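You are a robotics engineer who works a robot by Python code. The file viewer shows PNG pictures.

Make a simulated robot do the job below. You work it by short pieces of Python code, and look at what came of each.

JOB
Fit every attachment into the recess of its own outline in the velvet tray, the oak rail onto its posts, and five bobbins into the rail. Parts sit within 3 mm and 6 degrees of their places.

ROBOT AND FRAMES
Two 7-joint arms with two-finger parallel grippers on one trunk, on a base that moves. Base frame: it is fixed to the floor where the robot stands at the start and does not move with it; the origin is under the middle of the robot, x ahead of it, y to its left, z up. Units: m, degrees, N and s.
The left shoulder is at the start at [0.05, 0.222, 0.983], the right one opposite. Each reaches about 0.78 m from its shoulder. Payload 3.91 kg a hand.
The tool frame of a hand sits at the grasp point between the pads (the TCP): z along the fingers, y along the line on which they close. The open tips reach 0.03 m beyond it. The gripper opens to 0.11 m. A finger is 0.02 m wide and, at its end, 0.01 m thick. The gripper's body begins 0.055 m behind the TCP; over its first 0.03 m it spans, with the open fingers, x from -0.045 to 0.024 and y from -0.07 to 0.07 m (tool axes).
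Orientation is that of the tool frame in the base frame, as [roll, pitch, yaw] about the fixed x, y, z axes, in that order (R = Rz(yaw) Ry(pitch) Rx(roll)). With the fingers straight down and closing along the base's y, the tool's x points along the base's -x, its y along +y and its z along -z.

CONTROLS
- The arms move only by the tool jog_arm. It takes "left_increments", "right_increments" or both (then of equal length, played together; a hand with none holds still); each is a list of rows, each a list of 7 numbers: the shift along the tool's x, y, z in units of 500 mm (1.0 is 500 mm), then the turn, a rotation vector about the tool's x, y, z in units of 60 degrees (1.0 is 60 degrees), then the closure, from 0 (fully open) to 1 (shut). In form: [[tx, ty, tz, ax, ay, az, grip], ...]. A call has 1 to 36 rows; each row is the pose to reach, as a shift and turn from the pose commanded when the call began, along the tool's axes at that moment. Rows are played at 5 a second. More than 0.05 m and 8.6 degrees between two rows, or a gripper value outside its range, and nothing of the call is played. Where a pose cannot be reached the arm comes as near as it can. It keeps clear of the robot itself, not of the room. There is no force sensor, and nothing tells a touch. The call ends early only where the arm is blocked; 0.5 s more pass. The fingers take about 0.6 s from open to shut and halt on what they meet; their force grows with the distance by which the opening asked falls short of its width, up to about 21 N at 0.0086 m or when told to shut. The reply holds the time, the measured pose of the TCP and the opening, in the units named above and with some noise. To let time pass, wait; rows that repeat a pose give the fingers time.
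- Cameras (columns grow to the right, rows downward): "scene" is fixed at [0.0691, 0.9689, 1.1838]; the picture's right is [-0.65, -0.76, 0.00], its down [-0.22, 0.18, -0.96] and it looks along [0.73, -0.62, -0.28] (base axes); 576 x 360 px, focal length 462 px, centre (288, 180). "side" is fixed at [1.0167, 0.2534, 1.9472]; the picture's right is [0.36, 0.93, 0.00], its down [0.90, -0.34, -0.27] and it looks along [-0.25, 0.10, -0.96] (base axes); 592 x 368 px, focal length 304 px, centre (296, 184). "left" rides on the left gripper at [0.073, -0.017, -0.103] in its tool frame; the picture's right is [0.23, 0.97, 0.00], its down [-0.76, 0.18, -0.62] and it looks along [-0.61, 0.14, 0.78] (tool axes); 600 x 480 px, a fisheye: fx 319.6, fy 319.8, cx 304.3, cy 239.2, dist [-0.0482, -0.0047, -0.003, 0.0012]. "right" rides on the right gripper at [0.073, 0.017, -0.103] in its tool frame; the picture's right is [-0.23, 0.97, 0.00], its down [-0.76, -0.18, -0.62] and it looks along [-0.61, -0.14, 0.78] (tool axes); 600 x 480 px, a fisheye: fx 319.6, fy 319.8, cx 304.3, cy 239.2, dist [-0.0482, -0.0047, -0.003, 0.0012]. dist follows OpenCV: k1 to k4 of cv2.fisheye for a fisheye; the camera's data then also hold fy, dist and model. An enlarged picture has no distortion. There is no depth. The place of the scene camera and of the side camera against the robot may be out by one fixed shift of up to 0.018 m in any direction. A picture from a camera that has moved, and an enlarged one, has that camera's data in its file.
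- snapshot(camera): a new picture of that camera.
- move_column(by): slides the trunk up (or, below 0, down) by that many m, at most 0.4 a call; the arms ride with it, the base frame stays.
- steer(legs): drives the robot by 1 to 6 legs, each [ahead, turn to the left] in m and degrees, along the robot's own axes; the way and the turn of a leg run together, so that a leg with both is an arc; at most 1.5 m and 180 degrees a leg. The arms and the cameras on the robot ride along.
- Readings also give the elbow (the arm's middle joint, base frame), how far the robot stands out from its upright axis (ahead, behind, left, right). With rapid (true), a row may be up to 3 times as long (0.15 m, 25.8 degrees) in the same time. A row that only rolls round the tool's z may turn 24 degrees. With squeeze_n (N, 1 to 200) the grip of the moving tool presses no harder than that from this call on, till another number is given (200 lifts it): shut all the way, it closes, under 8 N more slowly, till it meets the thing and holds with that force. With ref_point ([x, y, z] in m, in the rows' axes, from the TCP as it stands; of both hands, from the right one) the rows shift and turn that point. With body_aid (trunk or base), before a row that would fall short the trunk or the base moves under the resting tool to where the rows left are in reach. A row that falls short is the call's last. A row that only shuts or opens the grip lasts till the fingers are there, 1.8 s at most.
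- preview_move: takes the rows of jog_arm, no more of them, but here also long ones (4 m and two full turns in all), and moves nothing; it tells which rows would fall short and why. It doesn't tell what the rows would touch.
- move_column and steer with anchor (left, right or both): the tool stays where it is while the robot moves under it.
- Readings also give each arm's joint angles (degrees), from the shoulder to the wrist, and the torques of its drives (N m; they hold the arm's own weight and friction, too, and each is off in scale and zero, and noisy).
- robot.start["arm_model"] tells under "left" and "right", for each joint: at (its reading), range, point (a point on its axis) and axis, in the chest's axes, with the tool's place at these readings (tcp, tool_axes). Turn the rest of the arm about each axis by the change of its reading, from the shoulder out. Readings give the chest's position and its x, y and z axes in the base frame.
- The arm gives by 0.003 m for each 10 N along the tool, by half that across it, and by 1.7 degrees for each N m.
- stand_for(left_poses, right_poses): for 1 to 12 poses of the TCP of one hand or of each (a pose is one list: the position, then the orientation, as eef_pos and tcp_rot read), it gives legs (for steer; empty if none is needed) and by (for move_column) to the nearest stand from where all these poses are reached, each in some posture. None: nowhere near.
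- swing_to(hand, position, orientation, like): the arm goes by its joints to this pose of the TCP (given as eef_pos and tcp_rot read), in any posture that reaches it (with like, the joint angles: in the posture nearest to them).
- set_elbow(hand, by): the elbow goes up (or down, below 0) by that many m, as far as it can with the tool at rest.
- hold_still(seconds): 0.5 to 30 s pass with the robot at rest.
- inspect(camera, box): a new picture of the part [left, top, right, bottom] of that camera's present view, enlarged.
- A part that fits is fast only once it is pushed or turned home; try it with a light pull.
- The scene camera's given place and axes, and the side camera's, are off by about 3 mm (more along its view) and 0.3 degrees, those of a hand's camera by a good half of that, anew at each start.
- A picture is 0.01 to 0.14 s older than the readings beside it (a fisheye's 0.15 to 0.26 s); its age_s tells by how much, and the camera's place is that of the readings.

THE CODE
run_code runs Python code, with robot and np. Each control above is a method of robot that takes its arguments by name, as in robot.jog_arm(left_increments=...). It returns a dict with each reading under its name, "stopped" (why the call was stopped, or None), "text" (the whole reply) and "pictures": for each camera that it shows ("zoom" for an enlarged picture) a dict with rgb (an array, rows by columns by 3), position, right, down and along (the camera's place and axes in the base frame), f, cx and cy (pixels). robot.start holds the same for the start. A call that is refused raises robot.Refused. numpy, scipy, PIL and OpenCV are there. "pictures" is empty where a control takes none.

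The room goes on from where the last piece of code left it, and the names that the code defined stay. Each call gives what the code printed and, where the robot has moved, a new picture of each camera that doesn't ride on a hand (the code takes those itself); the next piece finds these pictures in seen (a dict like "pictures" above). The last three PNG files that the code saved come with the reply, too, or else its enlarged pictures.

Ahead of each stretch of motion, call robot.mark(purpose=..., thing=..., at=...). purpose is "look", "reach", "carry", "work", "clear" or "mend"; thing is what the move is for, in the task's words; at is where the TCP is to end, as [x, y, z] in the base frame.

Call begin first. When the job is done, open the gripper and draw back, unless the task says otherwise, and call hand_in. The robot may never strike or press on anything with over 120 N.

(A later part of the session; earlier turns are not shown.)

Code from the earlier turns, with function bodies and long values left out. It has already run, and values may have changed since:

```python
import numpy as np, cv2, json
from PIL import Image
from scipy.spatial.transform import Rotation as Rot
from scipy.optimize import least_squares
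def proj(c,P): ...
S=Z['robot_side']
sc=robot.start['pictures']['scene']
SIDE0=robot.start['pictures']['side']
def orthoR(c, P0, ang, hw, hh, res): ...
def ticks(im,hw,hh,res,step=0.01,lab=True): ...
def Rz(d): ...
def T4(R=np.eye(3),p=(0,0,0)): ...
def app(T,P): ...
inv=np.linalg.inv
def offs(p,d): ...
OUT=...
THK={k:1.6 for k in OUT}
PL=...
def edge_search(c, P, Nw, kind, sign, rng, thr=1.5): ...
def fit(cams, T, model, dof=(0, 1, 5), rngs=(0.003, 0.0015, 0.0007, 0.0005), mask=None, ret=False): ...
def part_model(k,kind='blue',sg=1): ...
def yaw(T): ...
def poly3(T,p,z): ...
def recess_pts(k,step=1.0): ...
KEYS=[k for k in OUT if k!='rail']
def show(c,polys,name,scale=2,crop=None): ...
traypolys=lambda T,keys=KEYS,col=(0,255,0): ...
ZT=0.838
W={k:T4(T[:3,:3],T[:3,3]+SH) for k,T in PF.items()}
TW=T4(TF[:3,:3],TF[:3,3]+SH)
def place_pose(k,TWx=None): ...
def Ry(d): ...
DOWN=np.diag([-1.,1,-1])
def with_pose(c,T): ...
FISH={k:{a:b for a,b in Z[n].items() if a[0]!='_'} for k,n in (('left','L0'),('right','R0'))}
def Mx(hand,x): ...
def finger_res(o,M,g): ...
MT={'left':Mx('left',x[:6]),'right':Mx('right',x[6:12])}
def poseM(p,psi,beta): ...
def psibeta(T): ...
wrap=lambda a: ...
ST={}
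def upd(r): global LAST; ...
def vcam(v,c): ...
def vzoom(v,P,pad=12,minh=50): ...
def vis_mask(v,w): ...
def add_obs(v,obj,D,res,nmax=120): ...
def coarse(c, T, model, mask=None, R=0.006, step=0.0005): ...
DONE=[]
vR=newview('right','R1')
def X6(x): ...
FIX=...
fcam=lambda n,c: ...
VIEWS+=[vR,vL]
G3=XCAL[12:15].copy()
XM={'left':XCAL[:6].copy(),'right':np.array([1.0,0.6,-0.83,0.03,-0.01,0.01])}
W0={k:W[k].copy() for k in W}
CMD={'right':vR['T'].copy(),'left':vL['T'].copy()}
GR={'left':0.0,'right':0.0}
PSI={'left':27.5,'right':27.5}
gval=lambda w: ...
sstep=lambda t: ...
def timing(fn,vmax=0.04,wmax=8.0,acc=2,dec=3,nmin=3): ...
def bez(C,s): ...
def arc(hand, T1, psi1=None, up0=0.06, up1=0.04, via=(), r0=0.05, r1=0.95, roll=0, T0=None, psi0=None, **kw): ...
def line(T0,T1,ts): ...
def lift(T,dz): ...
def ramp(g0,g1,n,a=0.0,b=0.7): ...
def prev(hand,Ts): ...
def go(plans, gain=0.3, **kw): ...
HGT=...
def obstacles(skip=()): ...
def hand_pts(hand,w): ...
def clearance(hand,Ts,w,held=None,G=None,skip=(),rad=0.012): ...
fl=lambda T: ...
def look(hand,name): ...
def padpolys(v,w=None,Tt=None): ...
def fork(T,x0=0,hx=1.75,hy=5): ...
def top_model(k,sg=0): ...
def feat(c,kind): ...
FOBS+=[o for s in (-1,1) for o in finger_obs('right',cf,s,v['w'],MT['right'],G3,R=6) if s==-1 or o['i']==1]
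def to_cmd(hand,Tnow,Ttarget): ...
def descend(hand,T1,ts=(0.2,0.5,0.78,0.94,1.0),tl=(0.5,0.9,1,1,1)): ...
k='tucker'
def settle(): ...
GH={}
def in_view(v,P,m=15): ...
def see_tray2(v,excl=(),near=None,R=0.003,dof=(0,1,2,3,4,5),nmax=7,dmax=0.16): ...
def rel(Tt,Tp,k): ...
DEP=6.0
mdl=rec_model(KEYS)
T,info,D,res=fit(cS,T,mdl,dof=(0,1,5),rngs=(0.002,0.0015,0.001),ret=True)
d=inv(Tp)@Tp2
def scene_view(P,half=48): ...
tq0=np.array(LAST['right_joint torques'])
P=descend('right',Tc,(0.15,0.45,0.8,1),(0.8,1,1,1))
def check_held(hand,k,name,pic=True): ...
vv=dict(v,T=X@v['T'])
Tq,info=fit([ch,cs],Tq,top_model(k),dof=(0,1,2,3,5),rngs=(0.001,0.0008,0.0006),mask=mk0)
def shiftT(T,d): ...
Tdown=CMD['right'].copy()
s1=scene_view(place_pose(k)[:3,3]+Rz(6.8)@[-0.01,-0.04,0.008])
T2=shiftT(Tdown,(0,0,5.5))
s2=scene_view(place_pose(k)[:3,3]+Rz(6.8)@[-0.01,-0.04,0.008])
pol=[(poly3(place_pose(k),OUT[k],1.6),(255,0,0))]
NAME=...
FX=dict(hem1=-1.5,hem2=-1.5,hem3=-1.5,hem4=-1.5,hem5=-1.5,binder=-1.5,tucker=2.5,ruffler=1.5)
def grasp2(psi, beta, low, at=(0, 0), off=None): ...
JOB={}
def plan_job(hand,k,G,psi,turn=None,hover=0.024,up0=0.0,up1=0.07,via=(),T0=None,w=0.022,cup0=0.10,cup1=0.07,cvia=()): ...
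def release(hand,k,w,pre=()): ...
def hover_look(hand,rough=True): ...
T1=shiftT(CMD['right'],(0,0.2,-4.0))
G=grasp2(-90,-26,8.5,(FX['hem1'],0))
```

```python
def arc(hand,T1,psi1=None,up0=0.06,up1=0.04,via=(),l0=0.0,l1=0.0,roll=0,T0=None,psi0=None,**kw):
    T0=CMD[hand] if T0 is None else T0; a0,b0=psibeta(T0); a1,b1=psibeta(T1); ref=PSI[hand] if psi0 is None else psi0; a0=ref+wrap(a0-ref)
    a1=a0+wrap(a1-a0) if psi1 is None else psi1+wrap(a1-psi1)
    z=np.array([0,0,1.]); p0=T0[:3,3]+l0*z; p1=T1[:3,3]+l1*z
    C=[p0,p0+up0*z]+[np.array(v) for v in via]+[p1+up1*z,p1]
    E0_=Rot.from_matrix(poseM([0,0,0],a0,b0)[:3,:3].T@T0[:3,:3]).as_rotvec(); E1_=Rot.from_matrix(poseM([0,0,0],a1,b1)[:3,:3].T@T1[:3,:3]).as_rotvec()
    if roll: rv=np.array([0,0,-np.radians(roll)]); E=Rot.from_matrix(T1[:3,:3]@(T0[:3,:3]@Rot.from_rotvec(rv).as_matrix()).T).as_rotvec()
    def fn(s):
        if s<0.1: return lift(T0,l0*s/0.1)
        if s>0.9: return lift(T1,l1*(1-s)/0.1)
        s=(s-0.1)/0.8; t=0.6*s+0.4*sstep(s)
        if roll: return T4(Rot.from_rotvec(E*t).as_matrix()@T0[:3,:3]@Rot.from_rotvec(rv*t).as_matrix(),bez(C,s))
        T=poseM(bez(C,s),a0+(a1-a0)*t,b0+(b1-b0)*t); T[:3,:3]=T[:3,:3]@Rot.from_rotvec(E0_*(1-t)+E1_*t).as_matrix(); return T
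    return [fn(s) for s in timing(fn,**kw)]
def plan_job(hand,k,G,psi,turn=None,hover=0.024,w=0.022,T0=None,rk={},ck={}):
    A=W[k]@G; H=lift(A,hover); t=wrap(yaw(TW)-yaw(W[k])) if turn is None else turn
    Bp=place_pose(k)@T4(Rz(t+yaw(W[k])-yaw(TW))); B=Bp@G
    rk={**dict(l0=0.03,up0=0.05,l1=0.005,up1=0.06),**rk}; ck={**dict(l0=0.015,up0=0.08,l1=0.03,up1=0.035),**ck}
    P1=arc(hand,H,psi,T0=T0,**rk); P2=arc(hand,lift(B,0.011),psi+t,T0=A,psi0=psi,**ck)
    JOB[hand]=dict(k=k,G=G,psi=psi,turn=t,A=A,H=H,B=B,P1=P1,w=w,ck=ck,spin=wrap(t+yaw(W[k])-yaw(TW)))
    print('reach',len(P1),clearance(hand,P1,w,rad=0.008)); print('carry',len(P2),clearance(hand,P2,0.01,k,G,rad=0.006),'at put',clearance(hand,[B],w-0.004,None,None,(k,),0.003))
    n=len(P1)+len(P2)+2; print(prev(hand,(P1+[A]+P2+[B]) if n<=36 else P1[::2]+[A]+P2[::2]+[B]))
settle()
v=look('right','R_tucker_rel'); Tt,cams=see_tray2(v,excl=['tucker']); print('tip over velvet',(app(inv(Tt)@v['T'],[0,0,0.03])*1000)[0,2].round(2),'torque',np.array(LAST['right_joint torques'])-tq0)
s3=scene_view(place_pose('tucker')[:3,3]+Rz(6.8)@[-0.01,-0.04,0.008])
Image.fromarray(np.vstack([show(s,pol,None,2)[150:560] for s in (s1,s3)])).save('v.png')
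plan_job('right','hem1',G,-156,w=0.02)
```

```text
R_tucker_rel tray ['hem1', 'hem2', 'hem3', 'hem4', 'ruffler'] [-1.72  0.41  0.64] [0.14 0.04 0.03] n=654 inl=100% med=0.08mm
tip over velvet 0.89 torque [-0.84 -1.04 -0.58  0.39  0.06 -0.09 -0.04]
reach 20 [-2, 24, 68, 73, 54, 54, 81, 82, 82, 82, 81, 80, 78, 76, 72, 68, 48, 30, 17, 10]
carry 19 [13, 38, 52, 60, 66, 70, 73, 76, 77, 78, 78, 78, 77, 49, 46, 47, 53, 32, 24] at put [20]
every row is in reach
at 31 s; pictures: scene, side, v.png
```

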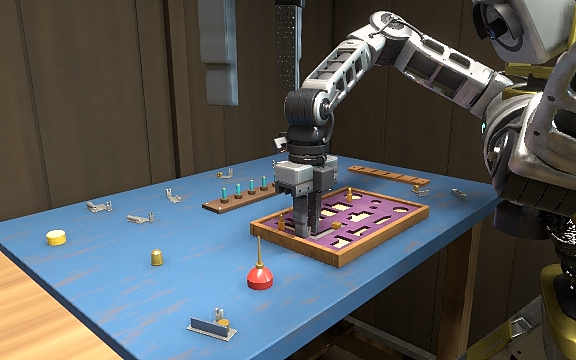

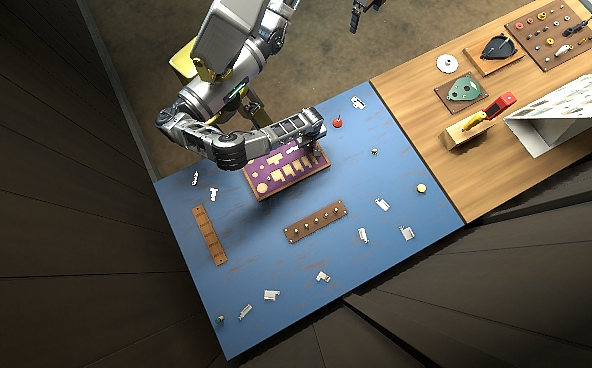

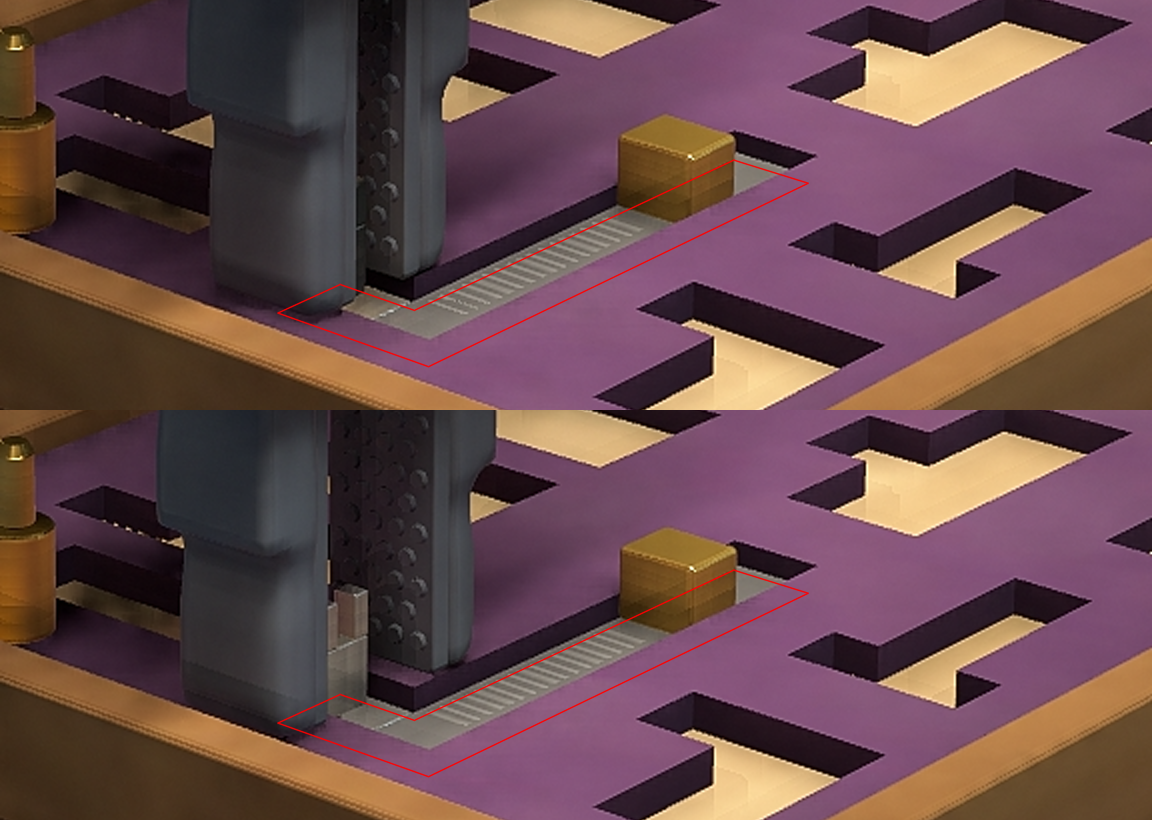

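```python
G=grasp2(-90,-26,9.5,(FX['hem1'],0)); plan_job('right','hem1',G,-156,w=0.018)
def reach(hand,other=None):
    J=JOB[hand]; robot.mark(purpose='reach',thing=NAME.get(J['k'],'bobbin'),at=fl(J['A'])); P=J['P1']
    pl={hand:(P,ramp(GR[hand],gval(J['w']),len(P),0.25,0.6))}
    if other: pl.update(other)
    go(pl); settle()
reach('right'); hover_look('right')
```

```text
reach 20 [-2, 24, 68, 74, 54, 54, 81, 82, 83, 83, 82, 81, 79, 77, 73, 68, 49, 31, 18, 11]
carry 19 [13, 38, 52, 60, 66, 70, 73, 76, 77, 78, 78, 78, 77, 49, 46, 48, 53, 32, 24] at put [21]
every row is in reach
  right t=35.1 err [0.7 0.4 1.5] [-0.21  0.02 -0.09] w 0.0183 q [ 104   54 -115   43  -70   61  -11] elb [ 0.74 -0.07  1.09] cz 1.0497
 silhouette [-1.63  0.18  0.  ] -0.86 n=46 inl=83% med=0.04mm
 top [-1.33  0.08  0.  ] 0.48 n=50 inl=70% med=0.10mm
at 36 s; pictures: scene, side, v.png
```

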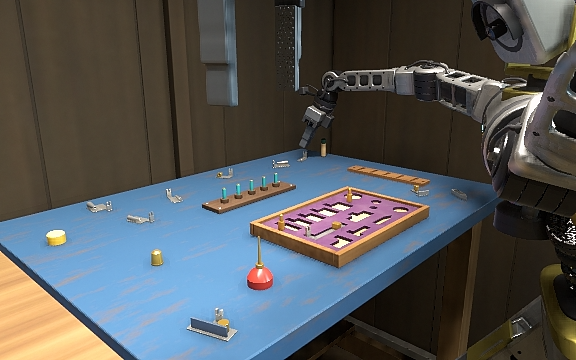

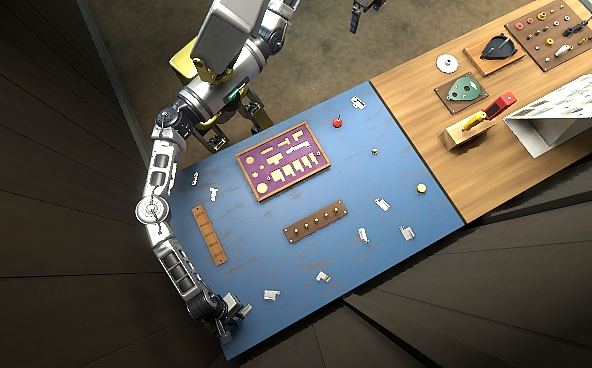

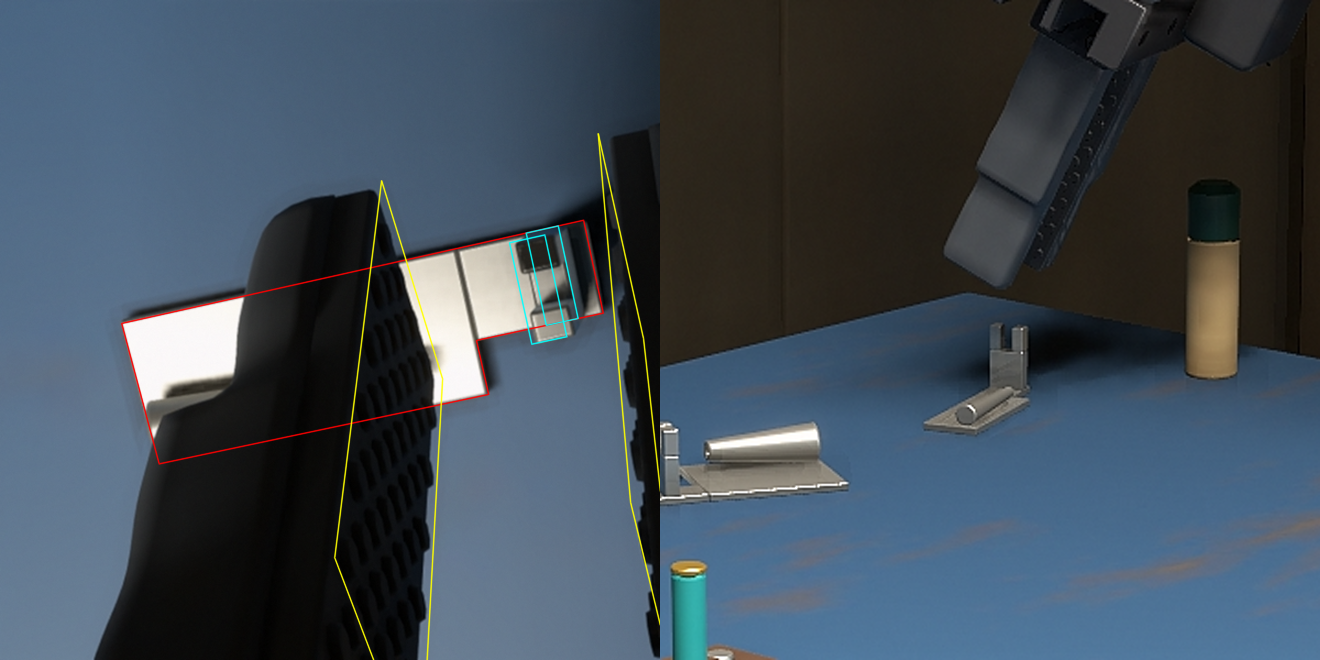

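```python
for k_ in ('hem1','hem2','hem3','hem4','hem5','binder'): FX[k_]=-1.0
def grab(hand,sq=200,keep_yaw=True,show_=True):
    J=JOB[hand]; k=J['k']; v=J['v']; T=J['T'].copy()
    if keep_yaw:
        cen=np.r_[OUT[k].mean(0),0]/1000*0.5; p=app(T,cen)[0]; T[:3,:3]=W[k][:3,:3]; T[:3,3]=p-T[:3,:3]@cen
    A=T@J['G']; Ac=to_cmd(hand,v['T'],A); ang=np.degrees(Rot.from_matrix(Ac[:3,:3]@CMD[hand][:3,:3].T).magnitude())
    if ang<0.5: Ac[:3,:3]=CMD[hand][:3,:3]
    print('move',((Ac[:3,3]-CMD[hand][:3,3])*1000).round(1),round(ang,2))
    P=descend(hand,Ac); go({hand:(P+[Ac,Ac],[GR[hand]]*(len(P)+1)+[1.0])},squeeze_n=sq); settle()
    v2=look(hand,hand[0].upper()+'_'+k+'_held'); J['v2']=v2; J['Tt']=T; J['A2']=A
    if k in OUT:
        T0=T4(T[:3,:3],T[:3,3]+(v2['T'][:3,3]-A[:3,3])*[1,1,0]); c=vcam(v2,vzoom(v2,np.vstack([poly3(T0,OUT[k],0),poly3(T0,OUT[k],min(20,HGT[k]))]),pad=8)); mk=vis_mask(v2,v2['w'])
        T1=coarse(c,T0,top_model(k),mk,0.002,0.00025); T3,info=fit(c,T1,top_model(k),rngs=(0.0009,0.0006,0.0005),mask=mk); GH[k]=inv(T3)@v2['T']; J['c2']=c; J['T3']=T3
        d=J['G']@inv(GH[k]); print('in hand vs plan',(d[:3,3]*1000).round(2),np.degrees(Rot.from_matrix(d[:3,:3]).as_rotvec()).round(2),info,'w',v2['w'])
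        if show_:
            cs=scene_view(W[k][:3,3]+[0,0,0.015]); Image.fromarray(np.hstack([show(c,[(poly3(T3,OUT[k],THK[k]),(255,0,0))],None,1),show(cs,[],None,600/360)[:,180:780]])).save('g.png')
JOB['right']['G']=grasp2(-90,-26,9.5,(-1.0,0)); grab('right',sq=14)
```

```text
move [ -1.   -0.4 -25.8] 0.26
  right t=38.2 err [-0.4  0.3  0.7] [-0.12  0.05 -0.14] w 0.0039 q [ 101   54 -114   44  -70   58  -10] elb [ 0.74 -0.07  1.08] cz 1.05
in hand vs plan [0.02 0.07 1.09] [0.11 0.09 0.09] n=54 inl=78% med=0.02mm w 0.0038
at 39 s; pictures: scene, side, g.png
```

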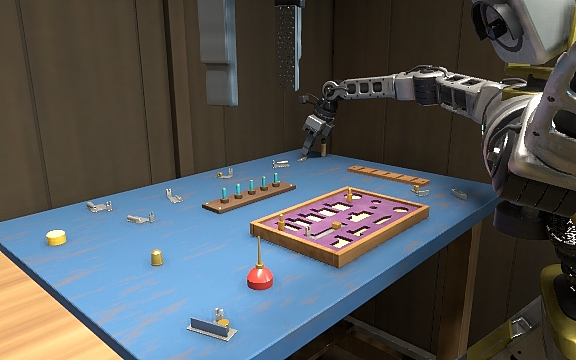

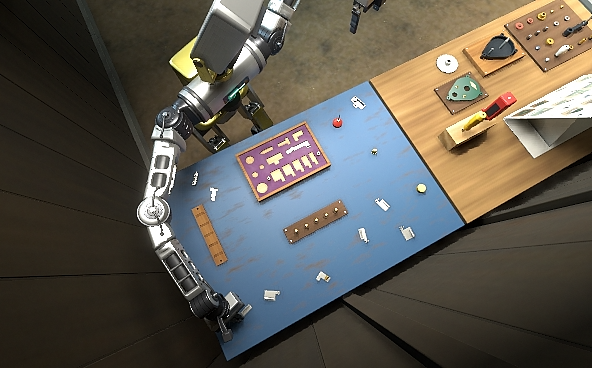

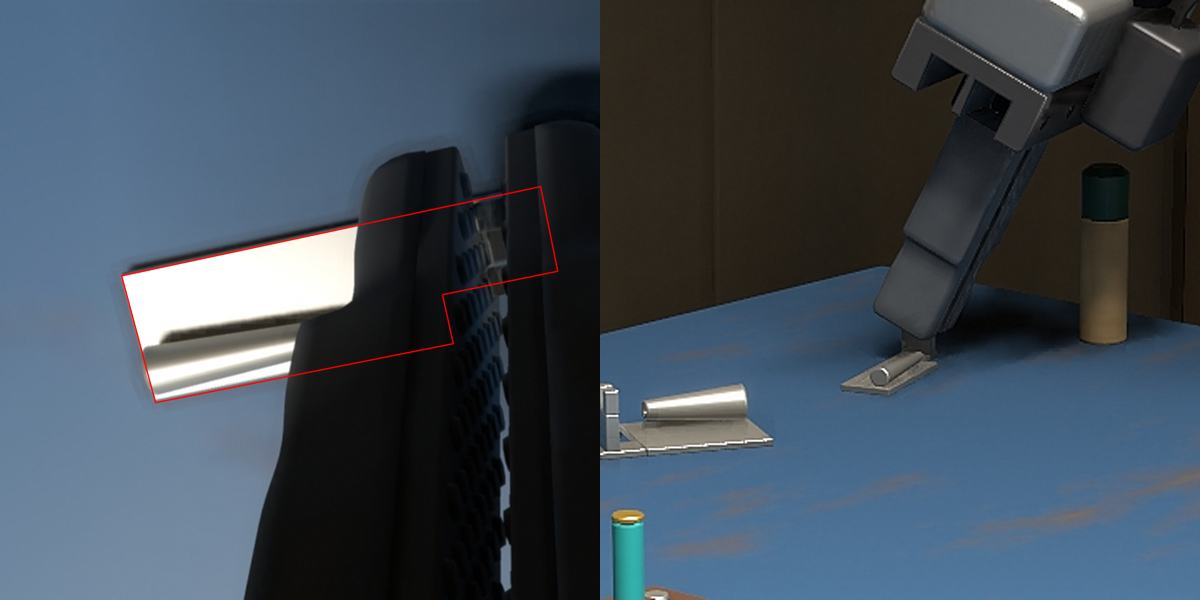

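```python
GH['hem1']=T4(p=[0,0,0.0005])@GH['hem1']
def goal(hand,Tt=None):
    J=JOB[hand]; return place_pose(J['k'],Tt)@T4(Rz(J['spin']))
def carry(hand,hov=5.0,other=None):
    J=JOB[hand]; k=J['k']; B=goal(hand)@GH[k]; Hh=lift(B,(DEP+hov)/1000)
    if 'v2' in J:   # keep the commanded-minus-measured tilt as it was at the grasp
        pass
    P=arc(hand,Hh,J['psi']+J['turn'],**J['ck']); t=prev(hand,P+[B])
    if 'every row' not in t: print(t); raise Exception('preview')
    robot.mark(purpose='carry',thing=NAME[k],at=fl(B)); pl={hand:(P,[1.0]*len(P))}
    if other: pl.update(other)
    go(pl); settle()
def relg(hand,Tt,Tp):
    d=inv(goal(hand,Tt))@Tp; d=T4(Rz(JOB[hand]['spin']))@d@T4(Rz(-JOB[hand]['spin'])); return (d[:3,3]*1000).round(2),np.degrees(Rot.from_matrix(d[:3,:3]).as_rotvec()).round(2)
def worst(hand,Tt,Tp):
    k=JOB[hand]['k']; e=(poly3(Tp,OUT[k],0)-poly3(goal(hand,Tt),OUT[k],0))@Tt[:3,:3]*1000
    return e.min(0).round(2),e.max(0).round(2)
def put_look(hand,pic='v.png',refit=True,add=False,nmax=7):
    J=JOB[hand]; k=J['k']; v=look(hand,hand[0].upper()+'_'+k+'_put'); Tt,cams=see_tray2(v,excl=[k],nmax=nmax); Tp=v['T']@inv(GH[k])
    c=vcam(v,vzoom(v,np.vstack([poly3(Tp,OUT[k],0),poly3(Tp,OUT[k],min(HGT[k],15))]),pad=10))
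    if refit:
        Tp2,info=fit(c,Tp,top_model(k),dof=(0,1,5) if len(OUT[k])<20 else (0,1),rngs=(0.0008,0.0005),mask=vis_mask(v,v['w'])); d=inv(Tp)@Tp2; print(' slip',(d[:3,3]*1000).round(2),round(yaw(d),2),info)
    else: Tp2=Tp
    print(' rel',relg(hand,Tt,Tp2),'corners',worst(hand,Tt,Tp2),'torq',LAST[hand+'_joint torques'][:4]); J.update(vp=v,TT=Tt,Tp=Tp2,cp=c)
    if add: VIEWS.append(v)
    if pic:
        cs=scene_view(poly3(place_pose(k),OUT[k],8).mean(0)); X=TW@inv(Tt)
        b=show(cs,[(poly3(X@Tp2,OUT[k],THK[k]),(255,0,0))]+traypolys(TW,[k]),None,600/360)[:,180:780]
        Image.fromarray(np.hstack([show(c,[(poly3(Tp2,OUT[k],THK[k]),(255,0,0))]+traypolys(Tt,[k]),None,1),b])).save(pic)
carry('right'); put_look('right',add=True)
```

```text
right t=42.8 err [1.2 0.  1.3] [0.31 0.04 0.  ] w 0.0038 q [ 108   22 -107  101  -78   51    7] elb [0.75 0.09 1.13] cz 1.0504
R_hem1_put tray ['binder'] [-4.18 -1.27 -1.89] [ 0.34  0.46 -0.11] n=126 inl=100% med=0.02mm
 slip [-0.27  0.04  0.  ] -0.07 n=54 inl=81% med=0.05mm
 rel (array([ 3.72,  0.86, 14.94]), array([-0.06, -0.45,  0.03])) corners (array([ 3.72,  0.84, 14.55]), array([ 3.73,  0.86, 14.97])) torq [12.99, 0.87, 6.06, -3.26]
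at 43 s; pictures: scene, side, v.png
```

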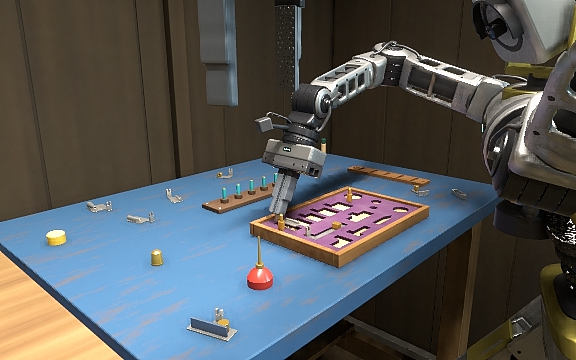

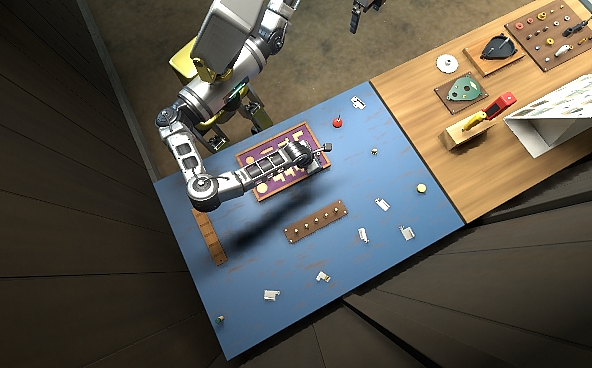

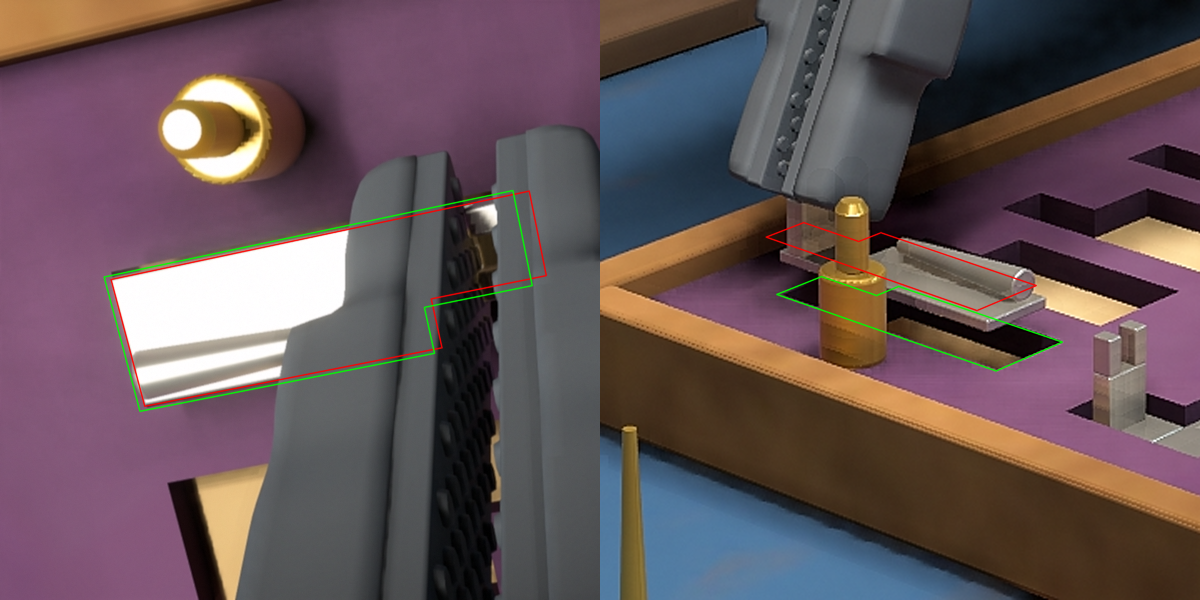

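```python
VIEWS.pop()
from matplotlib.path import Path as MPath
def cover(cam_full,P,ok,half,hh=None,nmax=5,minpts=12):
    uv=proj(cam_full,P); left=ok.copy(); out=[]; hh=hh or half
    while left.sum()>=minpts and len(out)<nmax:
        U=uv[left]; cand=U[::max(1,len(U)//60)]
        cnt=[np.sum((np.abs(U[:,0]-a[0])<half-6)&(np.abs(U[:,1]-a[1])<hh-6)) for a in cand]; a=cand[int(np.argmax(cnt))]
        ins=left&(np.abs(uv[:,0]-a[0])<half-6)&(np.abs(uv[:,1]-a[1])<hh-6)
        if ins.sum()<minpts: break
        out.append(ins); left&=~ins
    return out
def tray_edges(cpos,own=None):
    P=[];N=[];S=[]; o=app(inv(TW),cpos)[0]*1000
    for k in KEYS:
        p,n,_=recess_pts(k); p=p+PL[k]; vis=-np.sum((o[:2]-p)*n,1)/o[2]
        keep=(vis>0.12) if (k in DONE or k==own) else (np.abs(vis)>0.06)
        if k in DONE and k in('wax','thimble','case','oil','shuttle'): continue
        P.append(p[keep]);N.append(n[keep]);S.append(np.where(vis>0,1,-1)[keep])
    P=np.vstack(P);N=np.vstack(N); return np.c_[P,np.zeros(len(P))]/1000,np.c_[N,np.zeros(len(N))],np.concatenate(S)
def plate_mask(cpos,P,Tp,k,grow=0.8):
    Ti=inv(Tp); o=app(Ti,cpos)[0]*1000; Q=app(Ti,P)*1000; ok=np.ones(len(P),bool); path=MPath(offs(OUT[k],grow))
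    for z in np.linspace(0,THK[k],2 if THK[k]<3 else 6):
        t=(z-o[2])/(Q[:,2]-o[2]); ok&=~((t<1)&path.contains_points(o[:2]+(Q[:,:2]-o[:2])*t[:,None]))
    return ok
def static_mask(cpos,P):
    ok=np.ones(len(P),bool); Ti=inv(TW); o=app(Ti,cpos)[0]*1000; Q=app(Ti,P)*1000
    cyl=[((45,127.7),6.5,15),((45,-79.7),6.5,15),((45,127.7),3.5,29),((45,-79.7),3.5,29)]+[(PL[k],r,hg) for k,r,hg in (('wax',16,12),('thimble',10,18),('case',8,49),('oil',19,14)) if k in DONE]+[((PL[k][0]+FX[k],PL[k][1]),6,14) for k in FX if k in DONE]
    for cxy,r,hg in cyl:
        for z in np.linspace(0.5,hg,8):
            t=(z-o[2])/(Q[:,2]-o[2]); ok&=~((t<1)&(np.linalg.norm(o[:2]+(Q[:,:2]-o[:2])*t[:,None]-cxy,axis=1)<r))
    return ok
# sharper calibration of the scene camera on the tray
P,N,S=tray_edges(FIX['scene']['T'][:3,3]); Pw=app(TW,P); cfull=fcam('scene',sc); vv=dict(T=ST['right'])
ok=static_mask(cfull['position'],Pw)&vis_mask(vv,0.004)(cfull,Pw)&plate_mask(cfull['position'],Pw,ST['right']@inv(GH['hem1']),'hem1',3)
cams=[]
for ins in cover(cfull,Pw,ok,48,30):
    uv=proj(cfull,Pw[ins]); m=(uv.min(0)+uv.max(0))/2; c=fcam('scene',robot.inspect(camera='scene',box=[int(m[0]-48),int(m[1]-30),int(m[0]+48),int(m[1]+30)])['pictures']['zoom']); c['ins']=ins; cams.append(c)
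mdl=lambda c,T:(P[c['ins']],N[c['ins']],'green',S[c['ins']])
T,info,D,res=fit(cams,TW,mdl,dof=(0,1,2,5),rngs=(0.001,0.0007),ret=True); d=inv(TW)@T; print(len(cams),(d[:3,3]*1000).round(2),round(yaw(d),3),info)
FIX['scene']['T']=TW@inv(T)@FIX['scene']['T']
cams=[dict(fcam('scene',c),ins=c['ins']) for c in cams]
T,info,D,res=fit(cams,TW,mdl,dof=(0,1,2,3,4,5),rngs=(0.0007,0.0006),ret=True); d=inv(TW)@T; print((d[:3,3]*1000).round(2),np.degrees(Rot.from_matrix(d[:3,:3]).as_rotvec()).round(2),info)
FIX['scene']['T']=TW@inv(T)@FIX['scene']['T']; FIX['scene']['obs']=[]; add_obs(FIX['scene'],'tray',D,res,200)
def hand_tray_cams(v,own=None,Tp=None,nmax=5,dmax=0.17):
    cf=vcam(v,FISH[v['hand']]); P,N,S=tray_edges(cf['position'],own); Pw=app(TW,P)
    ok=in_view(v,Pw)&vis_mask(v,v['w'])(cf,Pw)&static_mask(cf['position'],Pw)&(np.linalg.norm(Pw-app(v['T'],[0,0,0.03]),axis=1)<dmax)
    if Tp is not None: ok&=plate_mask(cf['position'],Pw,Tp,own,1.2)
    out=[]
    for ins in cover(cf,Pw,ok,60,nmax=nmax): c=vzoom(v,Pw[ins],pad=6,minh=55); out.append((c,P[ins],N[ins],S[ins]))
    return out
def estimate(hand,v,k,kind='lum',sg=0,model=None,use_scene=True,gsig=(0.4,0.4,0.6,0.3,0.3,0.4),verbose=True,extra=None):
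    Tm=v['Tm']; G0=GH[k]; Tp=v['T']@inv(G0); tc=hand_tray_cams(v,k if k in KEYS else None,Tp if k in KEYS else None)
    ch=vzoom(v,np.vstack([poly3(Tp,OUT[k],0),poly3(Tp,OUT[k],min(HGT[k],15))]),pad=10); cs=scene_view(poly3(Tp,OUT[k],2).mean(0)) if use_scene else None
    model=model or top_model(k,sg); x=np.zeros(12)
    def state(x): T=Tm@X6(x[:6]); return T,T@inv(G0)@X6(x[6:])
    for rng in (0.002,0.0012,0.0007,0.0005):
        T,Tp=state(x); v['T']=T; mk=vis_mask(v,v['w']); OB=[]
        for c,P,N,S in tc:
            cc=vcam(v,c); q,n2,s_,ok=edge_search(cc,app(TW,P),N@TW[:3,:3].T,'green',S,rng); OB.append(('tray',c,app(TW,P)[ok],q[ok],n2[ok],s_[ok]))
        for nm,c in (('hand',vcam(v,ch)),('scene',cs)):
            if c is None: continue
            P,N,kd,s=model(c,Tp); Pw=app(Tp,P); q,n2,s_,ok=edge_search(c,Pw,N@Tp[:3,:3].T,kd,s,min(rng,0.0009) if nm=='hand' else rng); ok&=mk(c,Pw)&static_mask(c['position'],Pw)
            o=app(inv(Tp),c['position'])[0]; face=np.sum((o[:2]-P[:,:2])*N[:,:2],1)>0
            if nm=='scene' and rng>0.001 and THK[k]<3: ok&=~face
            OB.append((nm,c,P[ok],q[ok],n2[ok],s_[ok]))
        def f(x,sep=False):
            T,Tp=state(x); R=[]
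            for nm,c,P,q,n2,s_ in OB:
                if not len(P): R.append(np.zeros(0)); continue
                cc=c if nm=='scene' else with_pose(c,T@MT[hand]); e=np.sum((proj(cc,P if nm=='tray' else app(Tp,P))-q)*n2,1)/(s_ if nm!='scene' else np.maximum(s_,0.6*c['f']/np.linalg.norm(c['position']-Tp[:3,3])/1000)); R.append(e)
            if sep: return R
            sc_=max(0.12,rng*150); out=[np.sign(e)*np.sqrt(np.log1p((e/sc_)**2))*np.sqrt(min(1,25/max(1,len(e)))) for e in R]
            return np.concatenate(out+[x[:3]/0.8,x[3:6]/0.09,x[6:]/np.array(gsig)])
        r=least_squares(f,x); x=r.x
    T,Tp=state(x); v['T']=T; R=f(x,True); cov=np.linalg.inv(r.jac.T@r.jac)
    if verbose: print(' tool corr',x[:6].round(2),'slip',x[6:].round(2),[(o[0],len(e),int(100*np.mean(np.abs(e)<0.25)) if len(e) else 0) for o,e in zip(OB,R)])
    return Tp,vcam(v,ch),cs
def put_look(hand,pic='v.png',keep=True,**kw):
    J=JOB[hand]; k=J['k']; v=look(hand,hand[0].upper()+'_'+k+'_put'); Tp,c,cs=estimate(hand,v,k,**kw)
    print(' rel',relg(hand,TW,Tp),'corners',worst(hand,TW,Tp),'torq',LAST[hand+'_joint torques'][:4]); J.update(vp=v,Tp=Tp,cp=c)
    if keep: GH[k]=inv(Tp)@v['T']
    if pic:
        cs=cs or scene_view(poly3(Tp,OUT[k],2).mean(0)); pol=[(poly3(Tp,OUT[k],THK[k]),(255,0,0))]+traypolys(TW,[k] if k in KEYS else [])
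        Image.fromarray(np.hstack([show(c,pol,None,1),show(cs,pol,None,600/360)[:,180:780]])).save(pic)
put_look('right')
```

```text
Traceback (most recent call last):
  File "code57", line 3, in <module>
    from matplotlib.path import Path as MPath
ModuleNotFoundError: No module named 'matplotlib'
at 43 s; pictures: none, as the robot has not moved
```

```python
def inpoly(poly,Q):
    x,y=Q[:,0],Q[:,1]; ins=np.zeros(len(Q),bool)
    for a,b in zip(poly,np.roll(poly,-1,0)):
        if a[1]!=b[1]: ins^=((a[1]>y)!=(b[1]>y))&(x<(b[0]-a[0])*(y-a[1])/(b[1]-a[1])+a[0])
    return ins
def cover(cam_full,P,ok,half,hh=None,nmax=5,minpts=12):
    uv=proj(cam_full,P); left=ok.copy(); out=[]; hh=hh or half
    while left.sum()>=minpts and len(out)<nmax:
        U=uv[left]; cand=U[::max(1,len(U)//60)]
        cnt=[np.sum((np.abs(U[:,0]-a[0])<half-6)&(np.abs(U[:,1]-a[1])<hh-6)) for a in cand]; a=cand[int(np.argmax(cnt))]
        ins=left&(np.abs(uv[:,0]-a[0])<half-6)&(np.abs(uv[:,1]-a[1])<hh-6)
        if ins.sum()<minpts: break
        out.append(ins); left&=~ins
    return out
def tray_edges(cpos,own=None):
    P=[];N=[];S=[]; o=app(inv(TW),cpos)[0]*1000
    for k in KEYS:
        p,n,_=recess_pts(k); p=p+PL[k]; vis=-np.sum((o[:2]-p)*n,1)/o[2]
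        keep=(vis>0.12) if (k in DONE or k==own) else (np.abs(vis)>0.06)
        if k in DONE and k in('wax','thimble','case','oil','shuttle'): continue
        P.append(p[keep]);N.append(n[keep]);S.append(np.where(vis>0,1,-1)[keep])
    P=np.vstack(P);N=np.vstack(N); return np.c_[P,np.zeros(len(P))]/1000,np.c_[N,np.zeros(len(N))],np.concatenate(S)
def plate_mask(cpos,P,Tp,k,grow=0.8):
    Ti=inv(Tp); o=app(Ti,cpos)[0]*1000; Q=app(Ti,P)*1000; ok=np.ones(len(P),bool); poly=offs(OUT[k],grow)
    for z in np.linspace(0,THK[k],2 if THK[k]<3 else 6):
        t=(z-o[2])/(Q[:,2]-o[2]); ok&=~((t<1)&inpoly(poly,o[:2]+(Q[:,:2]-o[:2])*t[:,None]))
    return ok
def static_mask(cpos,P):
    ok=np.ones(len(P),bool); Ti=inv(TW); o=app(Ti,cpos)[0]*1000; Q=app(Ti,P)*1000
    cyl=[((45,127.7),6.5,15),((45,-79.7),6.5,15),((45,127.7),3.5,29),((45,-79.7),3.5,29)]+[(PL[k],r,hg) for k,r,hg in (('wax',16,12),('thimble',10,18),('case',8,49),('oil',19,14)) if k in DONE]+[((PL[k][0]+FX[k],PL[k][1]),6,14) for k in FX if k in DONE]
    for cxy,r,hg in cyl:
        for z in np.linspace(0.5,hg,8):
            t=(z-o[2])/(Q[:,2]-o[2]); ok&=~((t<1)&(np.linalg.norm(o[:2]+(Q[:,:2]-o[:2])*t[:,None]-cxy,axis=1)<r))
    return ok
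def calib_fixed(name,hand='right',half=48):
    base=sc if name=='scene' else SIDE0; cfull=fcam(name,base); P,N,S=tray_edges(cfull['position']); Pw=app(TW,P)
    ok=static_mask(cfull['position'],Pw)&vis_mask(dict(T=ST[hand]),0.01)(cfull,Pw); cams=[]
    for ins in cover(cfull,Pw,ok,half,30):
        uv=proj(cfull,Pw[ins]); m=(uv.min(0)+uv.max(0))/2; c=fcam(name,robot.inspect(camera=name,box=[int(m[0]-half),int(m[1]-30),int(m[0]+half),int(m[1]+30)])['pictures']['zoom']); c['ins']=ins; cams.append(c)
    mdl=lambda c,T:(P[c['ins']],N[c['ins']],'green',S[c['ins']])
    T,info=fit(cams,TW,mdl,dof=(0,1,2,5),rngs=(0.001,0.0007))
    T,info,D,res=fit(cams,T,mdl,dof=(0,1,2,3,4,5),rngs=(0.0007,0.0006),ret=True); d=inv(TW)@T; print(len(cams),(d[:3,3]*1000).round(2),np.degrees(Rot.from_matrix(d[:3,:3]).as_rotvec()).round(2),info)
    FIX[name]['T']=TW@inv(T)@FIX[name]['T']; FIX[name]['obs']=[o for o in FIX[name]['obs'] if o['obj']!='tray']; add_obs(FIX[name],'tray',D,res,200)
calib_fixed('scene')
def hand_tray_cams(v,own=None,Tp=None,nmax=5,dmax=0.17):
    cf=vcam(v,FISH[v['hand']]); P,N,S=tray_edges(cf['position'],own); Pw=app(TW,P)
    ok=in_view(v,Pw)&vis_mask(v,v['w'])(cf,Pw)&static_mask(cf['position'],Pw)&(np.linalg.norm(Pw-app(v['T'],[0,0,0.03]),axis=1)<dmax)
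    if Tp is not None: ok&=plate_mask(cf['position'],Pw,Tp,own,1.2)
    out=[]
    for ins in cover(cf,Pw,ok,60,nmax=nmax): c=vzoom(v,Pw[ins],pad=6,minh=55); out.append((c,P[ins],N[ins],S[ins]))
    return out
def estimate(hand,v,k,sg=0,model=None,use_scene=True,gsig=(0.4,0.4,0.6,0.3,0.3,0.4),verbose=True):
    Tm=v['Tm']; G0=GH[k]; Tp=v['T']@inv(G0); tc=hand_tray_cams(v,k if k in KEYS else None,Tp if k in KEYS else None)
    ch=vzoom(v,np.vstack([poly3(Tp,OUT[k],0),poly3(Tp,OUT[k],min(HGT[k],15))]),pad=10); cs=scene_view(poly3(Tp,OUT[k],2).mean(0)) if use_scene else None
    model=model or top_model(k,sg); x=np.zeros(12)
    def state(x): T=Tm@X6(x[:6]); return T,T@inv(G0)@X6(x[6:])
    for rng in (0.002,0.0012,0.0007,0.0005):
        T,Tp=state(x); v['T']=T; mk=vis_mask(v,v['w']); OB=[]
        for c,P,N,S in tc:
            cc=vcam(v,c); q,n2,s_,ok=edge_search(cc,app(TW,P),N@TW[:3,:3].T,'green',S,rng); OB.append(('tray',c,app(TW,P)[ok],q[ok],n2[ok],s_[ok]))
        for nm,c in (('hand',vcam(v,ch)),('scene',cs)):
            if c is None: continue
            P,N,kd,s=model(c,Tp); Pw=app(Tp,P); q,n2,s_,ok=edge_search(c,Pw,N@Tp[:3,:3].T,kd,s,min(rng,0.0009) if nm=='hand' else rng); ok&=mk(c,Pw)&static_mask(c['position'],Pw)
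            o=app(inv(Tp),c['position'])[0]; face=np.sum((o[:2]-P[:,:2])*N[:,:2],1)>0
            if nm=='scene' and rng>0.001 and THK[k]<3: ok&=~face
            OB.append((nm,c,P[ok],q[ok],n2[ok],s_[ok]))
        def f(x,sep=False):
            T,Tp=state(x); R=[]
            for nm,c,P,q,n2,s_ in OB:
                if not len(P): R.append(np.zeros(0)); continue
                cc=c if nm=='scene' else with_pose(c,T@MT[hand]); e=np.sum((proj(cc,P if nm=='tray' else app(Tp,P))-q)*n2,1)/(s_ if nm!='scene' else c['f']/np.linalg.norm(c['position']-Tp[:3,3])/1000); R.append(e)
            if sep: return R
            sc_=max(0.12,rng*150); out=[np.sign(e)*np.sqrt(np.log1p((e/sc_)**2))*np.sqrt(min(1,25/max(1,len(e)))) for e in R]
            return np.concatenate(out+[x[:3]/0.8,x[3:6]/0.09,x[6:]/np.array(gsig)])
        r=least_squares(f,x); x=r.x
    T,Tp=state(x); v['T']=T; R=f(x,True)
    if verbose: print(' tool corr',x[:6].round(2),'slip',x[6:].round(2),[(o[0],len(e),int(100*np.mean(np.abs(e)<0.25)) if len(e) else 0) for o,e in zip(OB,R)])
    return Tp,vcam(v,ch),cs
def put_look(hand,pic='v.png',keep=True,**kw):
    J=JOB[hand]; k=J['k']; v=look(hand,hand[0].upper()+'_'+k+'_put'); Tp,c,cs=estimate(hand,v,k,**kw)
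    print(' rel',relg(hand,TW,Tp),'corners',worst(hand,TW,Tp),'torq',LAST[hand+'_joint torques'][:4]); J.update(vp=v,Tp=Tp,cp=c)
    if keep: GH[k]=inv(Tp)@v['T']
    if pic:
        cs=cs or scene_view(poly3(Tp,OUT[k],2).mean(0)); pol=[(poly3(Tp,OUT[k],THK[k]),(255,0,0))]+traypolys(TW,[k] if k in KEYS else [])
        Image.fromarray(np.hstack([show(c,pol,None,1),show(cs,pol,None,600/360)[:,180:780]])).save(pic)
put_look('right',keep=False); print(len(VIEWS),[v['name'] for v in VIEWS])
```

```text
3 [ 2.45 -4.06 -1.9 ] [-0.07  0.26 -0.37] n=1334 inl=85% med=0.11mm
 tool corr [ 1.76 -1.14 -0.47  0.04  0.   -0.03] slip [-0.22  0.08  0.23 -0.21 -0.1   0.02] [('tray', 38, 100), ('tray', 6, 100), ('hand', 54, 74), ('scene', 65, 61)]
 rel (array([-1.24,  0.85, 14.51]), array([ 0.07, -0.07,  0.06])) corners (array([-1.24,  0.8 , 14.44]), array([-1.23,  0.86, 14.52])) torq [12.99, 0.87, 6.06, -3.26]
5 ['R0', 'R1', 'L1', 'R_tucker', 'R_tucker_put']
at 43 s; pictures: v.png
```

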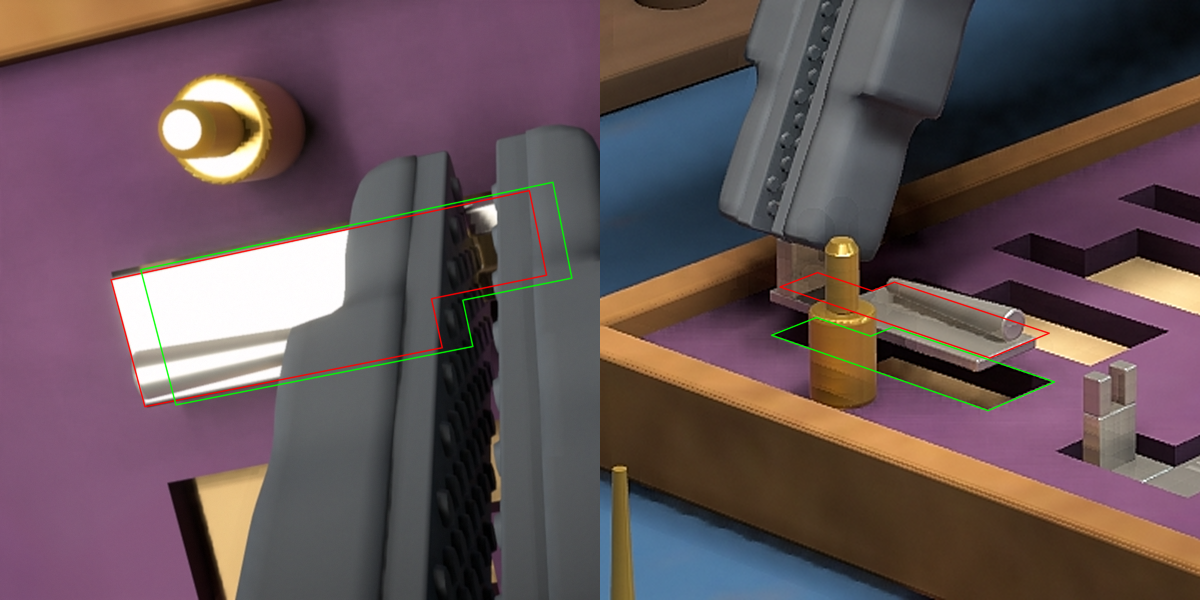

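```python
for vv in VIEWS[:3]: vv['weak']=True
import inspect as _i
def BA(verbose=True):
    global TW,ZT,G3
    vs=VIEWS+[v for v in FIX.values() if v['obs']]; parts=sorted({o['obj'] for v in vs for o in v['obs']}-{'tray'})
    def unpack(x):
        M={'left':Mx('left',XM['left']+x[0:6]),'right':Mx('right',XM['right']+x[6:12])}; g=G3+x[12:15]
        O={'tray':T4(Rz(x[18]))@T4(TW[:3,:3])}; O['tray'][:3,3]=TW[:3,3]+x[15:18]/1000; zt=ZT+x[19]/1000
        for i,k in enumerate(parts):
            a=x[20+3*i:23+3*i]; O[k]=T4(Rz(a[2])@W0[k][:3,:3],np.r_[W0[k][:2,3]+a[:2]/1000,zt])
        n=20+3*len(parts); Tv=[v['T']@X6(x[n+6*i:n+6*i+6]) for i,v in enumerate(vs)]
        return M,g,O,zt,Tv
    def f(x,sep=False):
        M,g,O,zt,Tv=unpack(x); r=[];rep=[]
        for v,T in zip(vs,Tv):
            Tc=T@M[v['hand']] if v['hand'] else T
            for o in v['obs']:
                e=np.sum((proj(with_pose(o['c'],Tc),app(O[o['obj']],o['P']))-o['q'])*o['n'],1)/o['s']
                r.append(e/0.12*np.sqrt(min(1,(30 if o['obj']=='tray' else 10)/len(e)))); rep.append((v['name'],o['obj'],round(float(np.sqrt(np.mean(e**2))),2)))
            d=inv(v['Tm'])@T; wk=3 if v.get('weak') else 1; r.append(d[:3,3]*1000/(0.4*wk if v['hand'] else 10)); r.append(np.degrees(Rot.from_matrix(d[:3,:3]).as_rotvec())/(0.07*min(wk,1.5) if v['hand'] else 0.3))
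        for o in FOBS: r.append(finger_res(o,M[o['hand']],g)/1.0*np.sqrt(1/len(o['t']))*(1.5 if o['i']==2 else 1))
        for hnd,xx in (('left',x[:6]),('right',x[6:12])): r.append((XM[hnd]+xx)/[1.5,1.5,1.5,0.2,0.2,0.2])
        r.append((g-[0.6,0,0])/0.3); r.append(x[22:20+3*len(parts):3]/5); r.append([((O['tray'][2,3]-zt)*1000-18)/1.0])
        return rep if sep else np.concatenate(r)
    n=20+3*len(parts)+6*len(vs); r=least_squares(f,np.zeros(n),loss='soft_l1',f_scale=2,max_nfev=15); x=r.x
    rep=f(x,True); M,g,O,zt,Tv=unpack(x); XM['left']+=x[:6]; XM['right']+=x[6:12]; MT.update(M); G3=g; TW=O['tray']; ZT=zt
    for k in parts:
        W0[k]=O[k]; W[k]=O[k].copy() if k not in DONE else place_pose(k)
    for v,T in zip(vs,Tv): v['T']=T
    if verbose:
        print('mount L',XM['left'].round(2),'R',XM['right'].round(2),'g',G3.round(2))
        print('tray',TW[:3,3],round(yaw(TW),2),'ZT',round(ZT,5),'velvet over table',round((TW[2,3]-ZT)*1000,2),'worst',sorted(rep,key=lambda a:-a[2])[:3])
        for v in VIEWS[-6:]: d=inv(v['Tm'])@v['T']; print('  ',v['name'],((v['T'][:3,3]-v['Tm'][:3,3])*1000).round(2),np.degrees(Rot.from_matrix(d[:3,:3]).as_rotvec()).round(2))
VIEWS.append(JOB['right']['v']); BA()
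vT=VIEWS[4]; v=JOB['right']['vp']; v['T']=v['Tm'].copy()
ims=[ticks(orthoR(vcam(vR,vR['z'][i]),app(TW,[0.045,y,z])[0],yaw(TW),0.03,0.06,0.00015),0.03,0.06,0.00015) for i,y,z in ((0,0.125,0.006),(0,0.125,0.015),(1,-0.08,0.015))]
Image.fromarray(np.hstack(ims)).save('t.png')
Image.fromarray(show(vcam(v,v['full']),traypolys(TW),None,2)).save('v.png')
```

```text
mount L [-0.27 -1.58  2.25 -0.01 -0.1  -0.07] R [ 0.58  0.93 -0.77  0.07 -0.12  0.09] g [ 0.6   0.08 -0.19]
tray [0.6428 0.3472 0.8586] 6.77 ZT 0.83924 velvet over table 19.39 worst [('R1', 'ruffler', 0.24), ('side', 'ruffler', 0.22), ('side', 'guide', 0.21)]
   R0 [-1.18 -0.35  0.27] [-0.08  0.04 -0.01]
   R1 [-1.9  -0.31 -0.24] [-0.08  0.02 -0.01]
   L1 [-1.77 -0.6   0.12] [-0.07  0.    0.02]
   R_tucker [-0.26  0.15  0.03] [ 0.06 -0.09 -0.02]
   R_tucker_put [ 0.16  0.08 -0.27] [-0.2   0.04  0.03]
   R_hem1 [ 0.68 -0.1   0.26] [-0.03  0.02  0.04]
at 43 s; pictures: t.png, v.png
```

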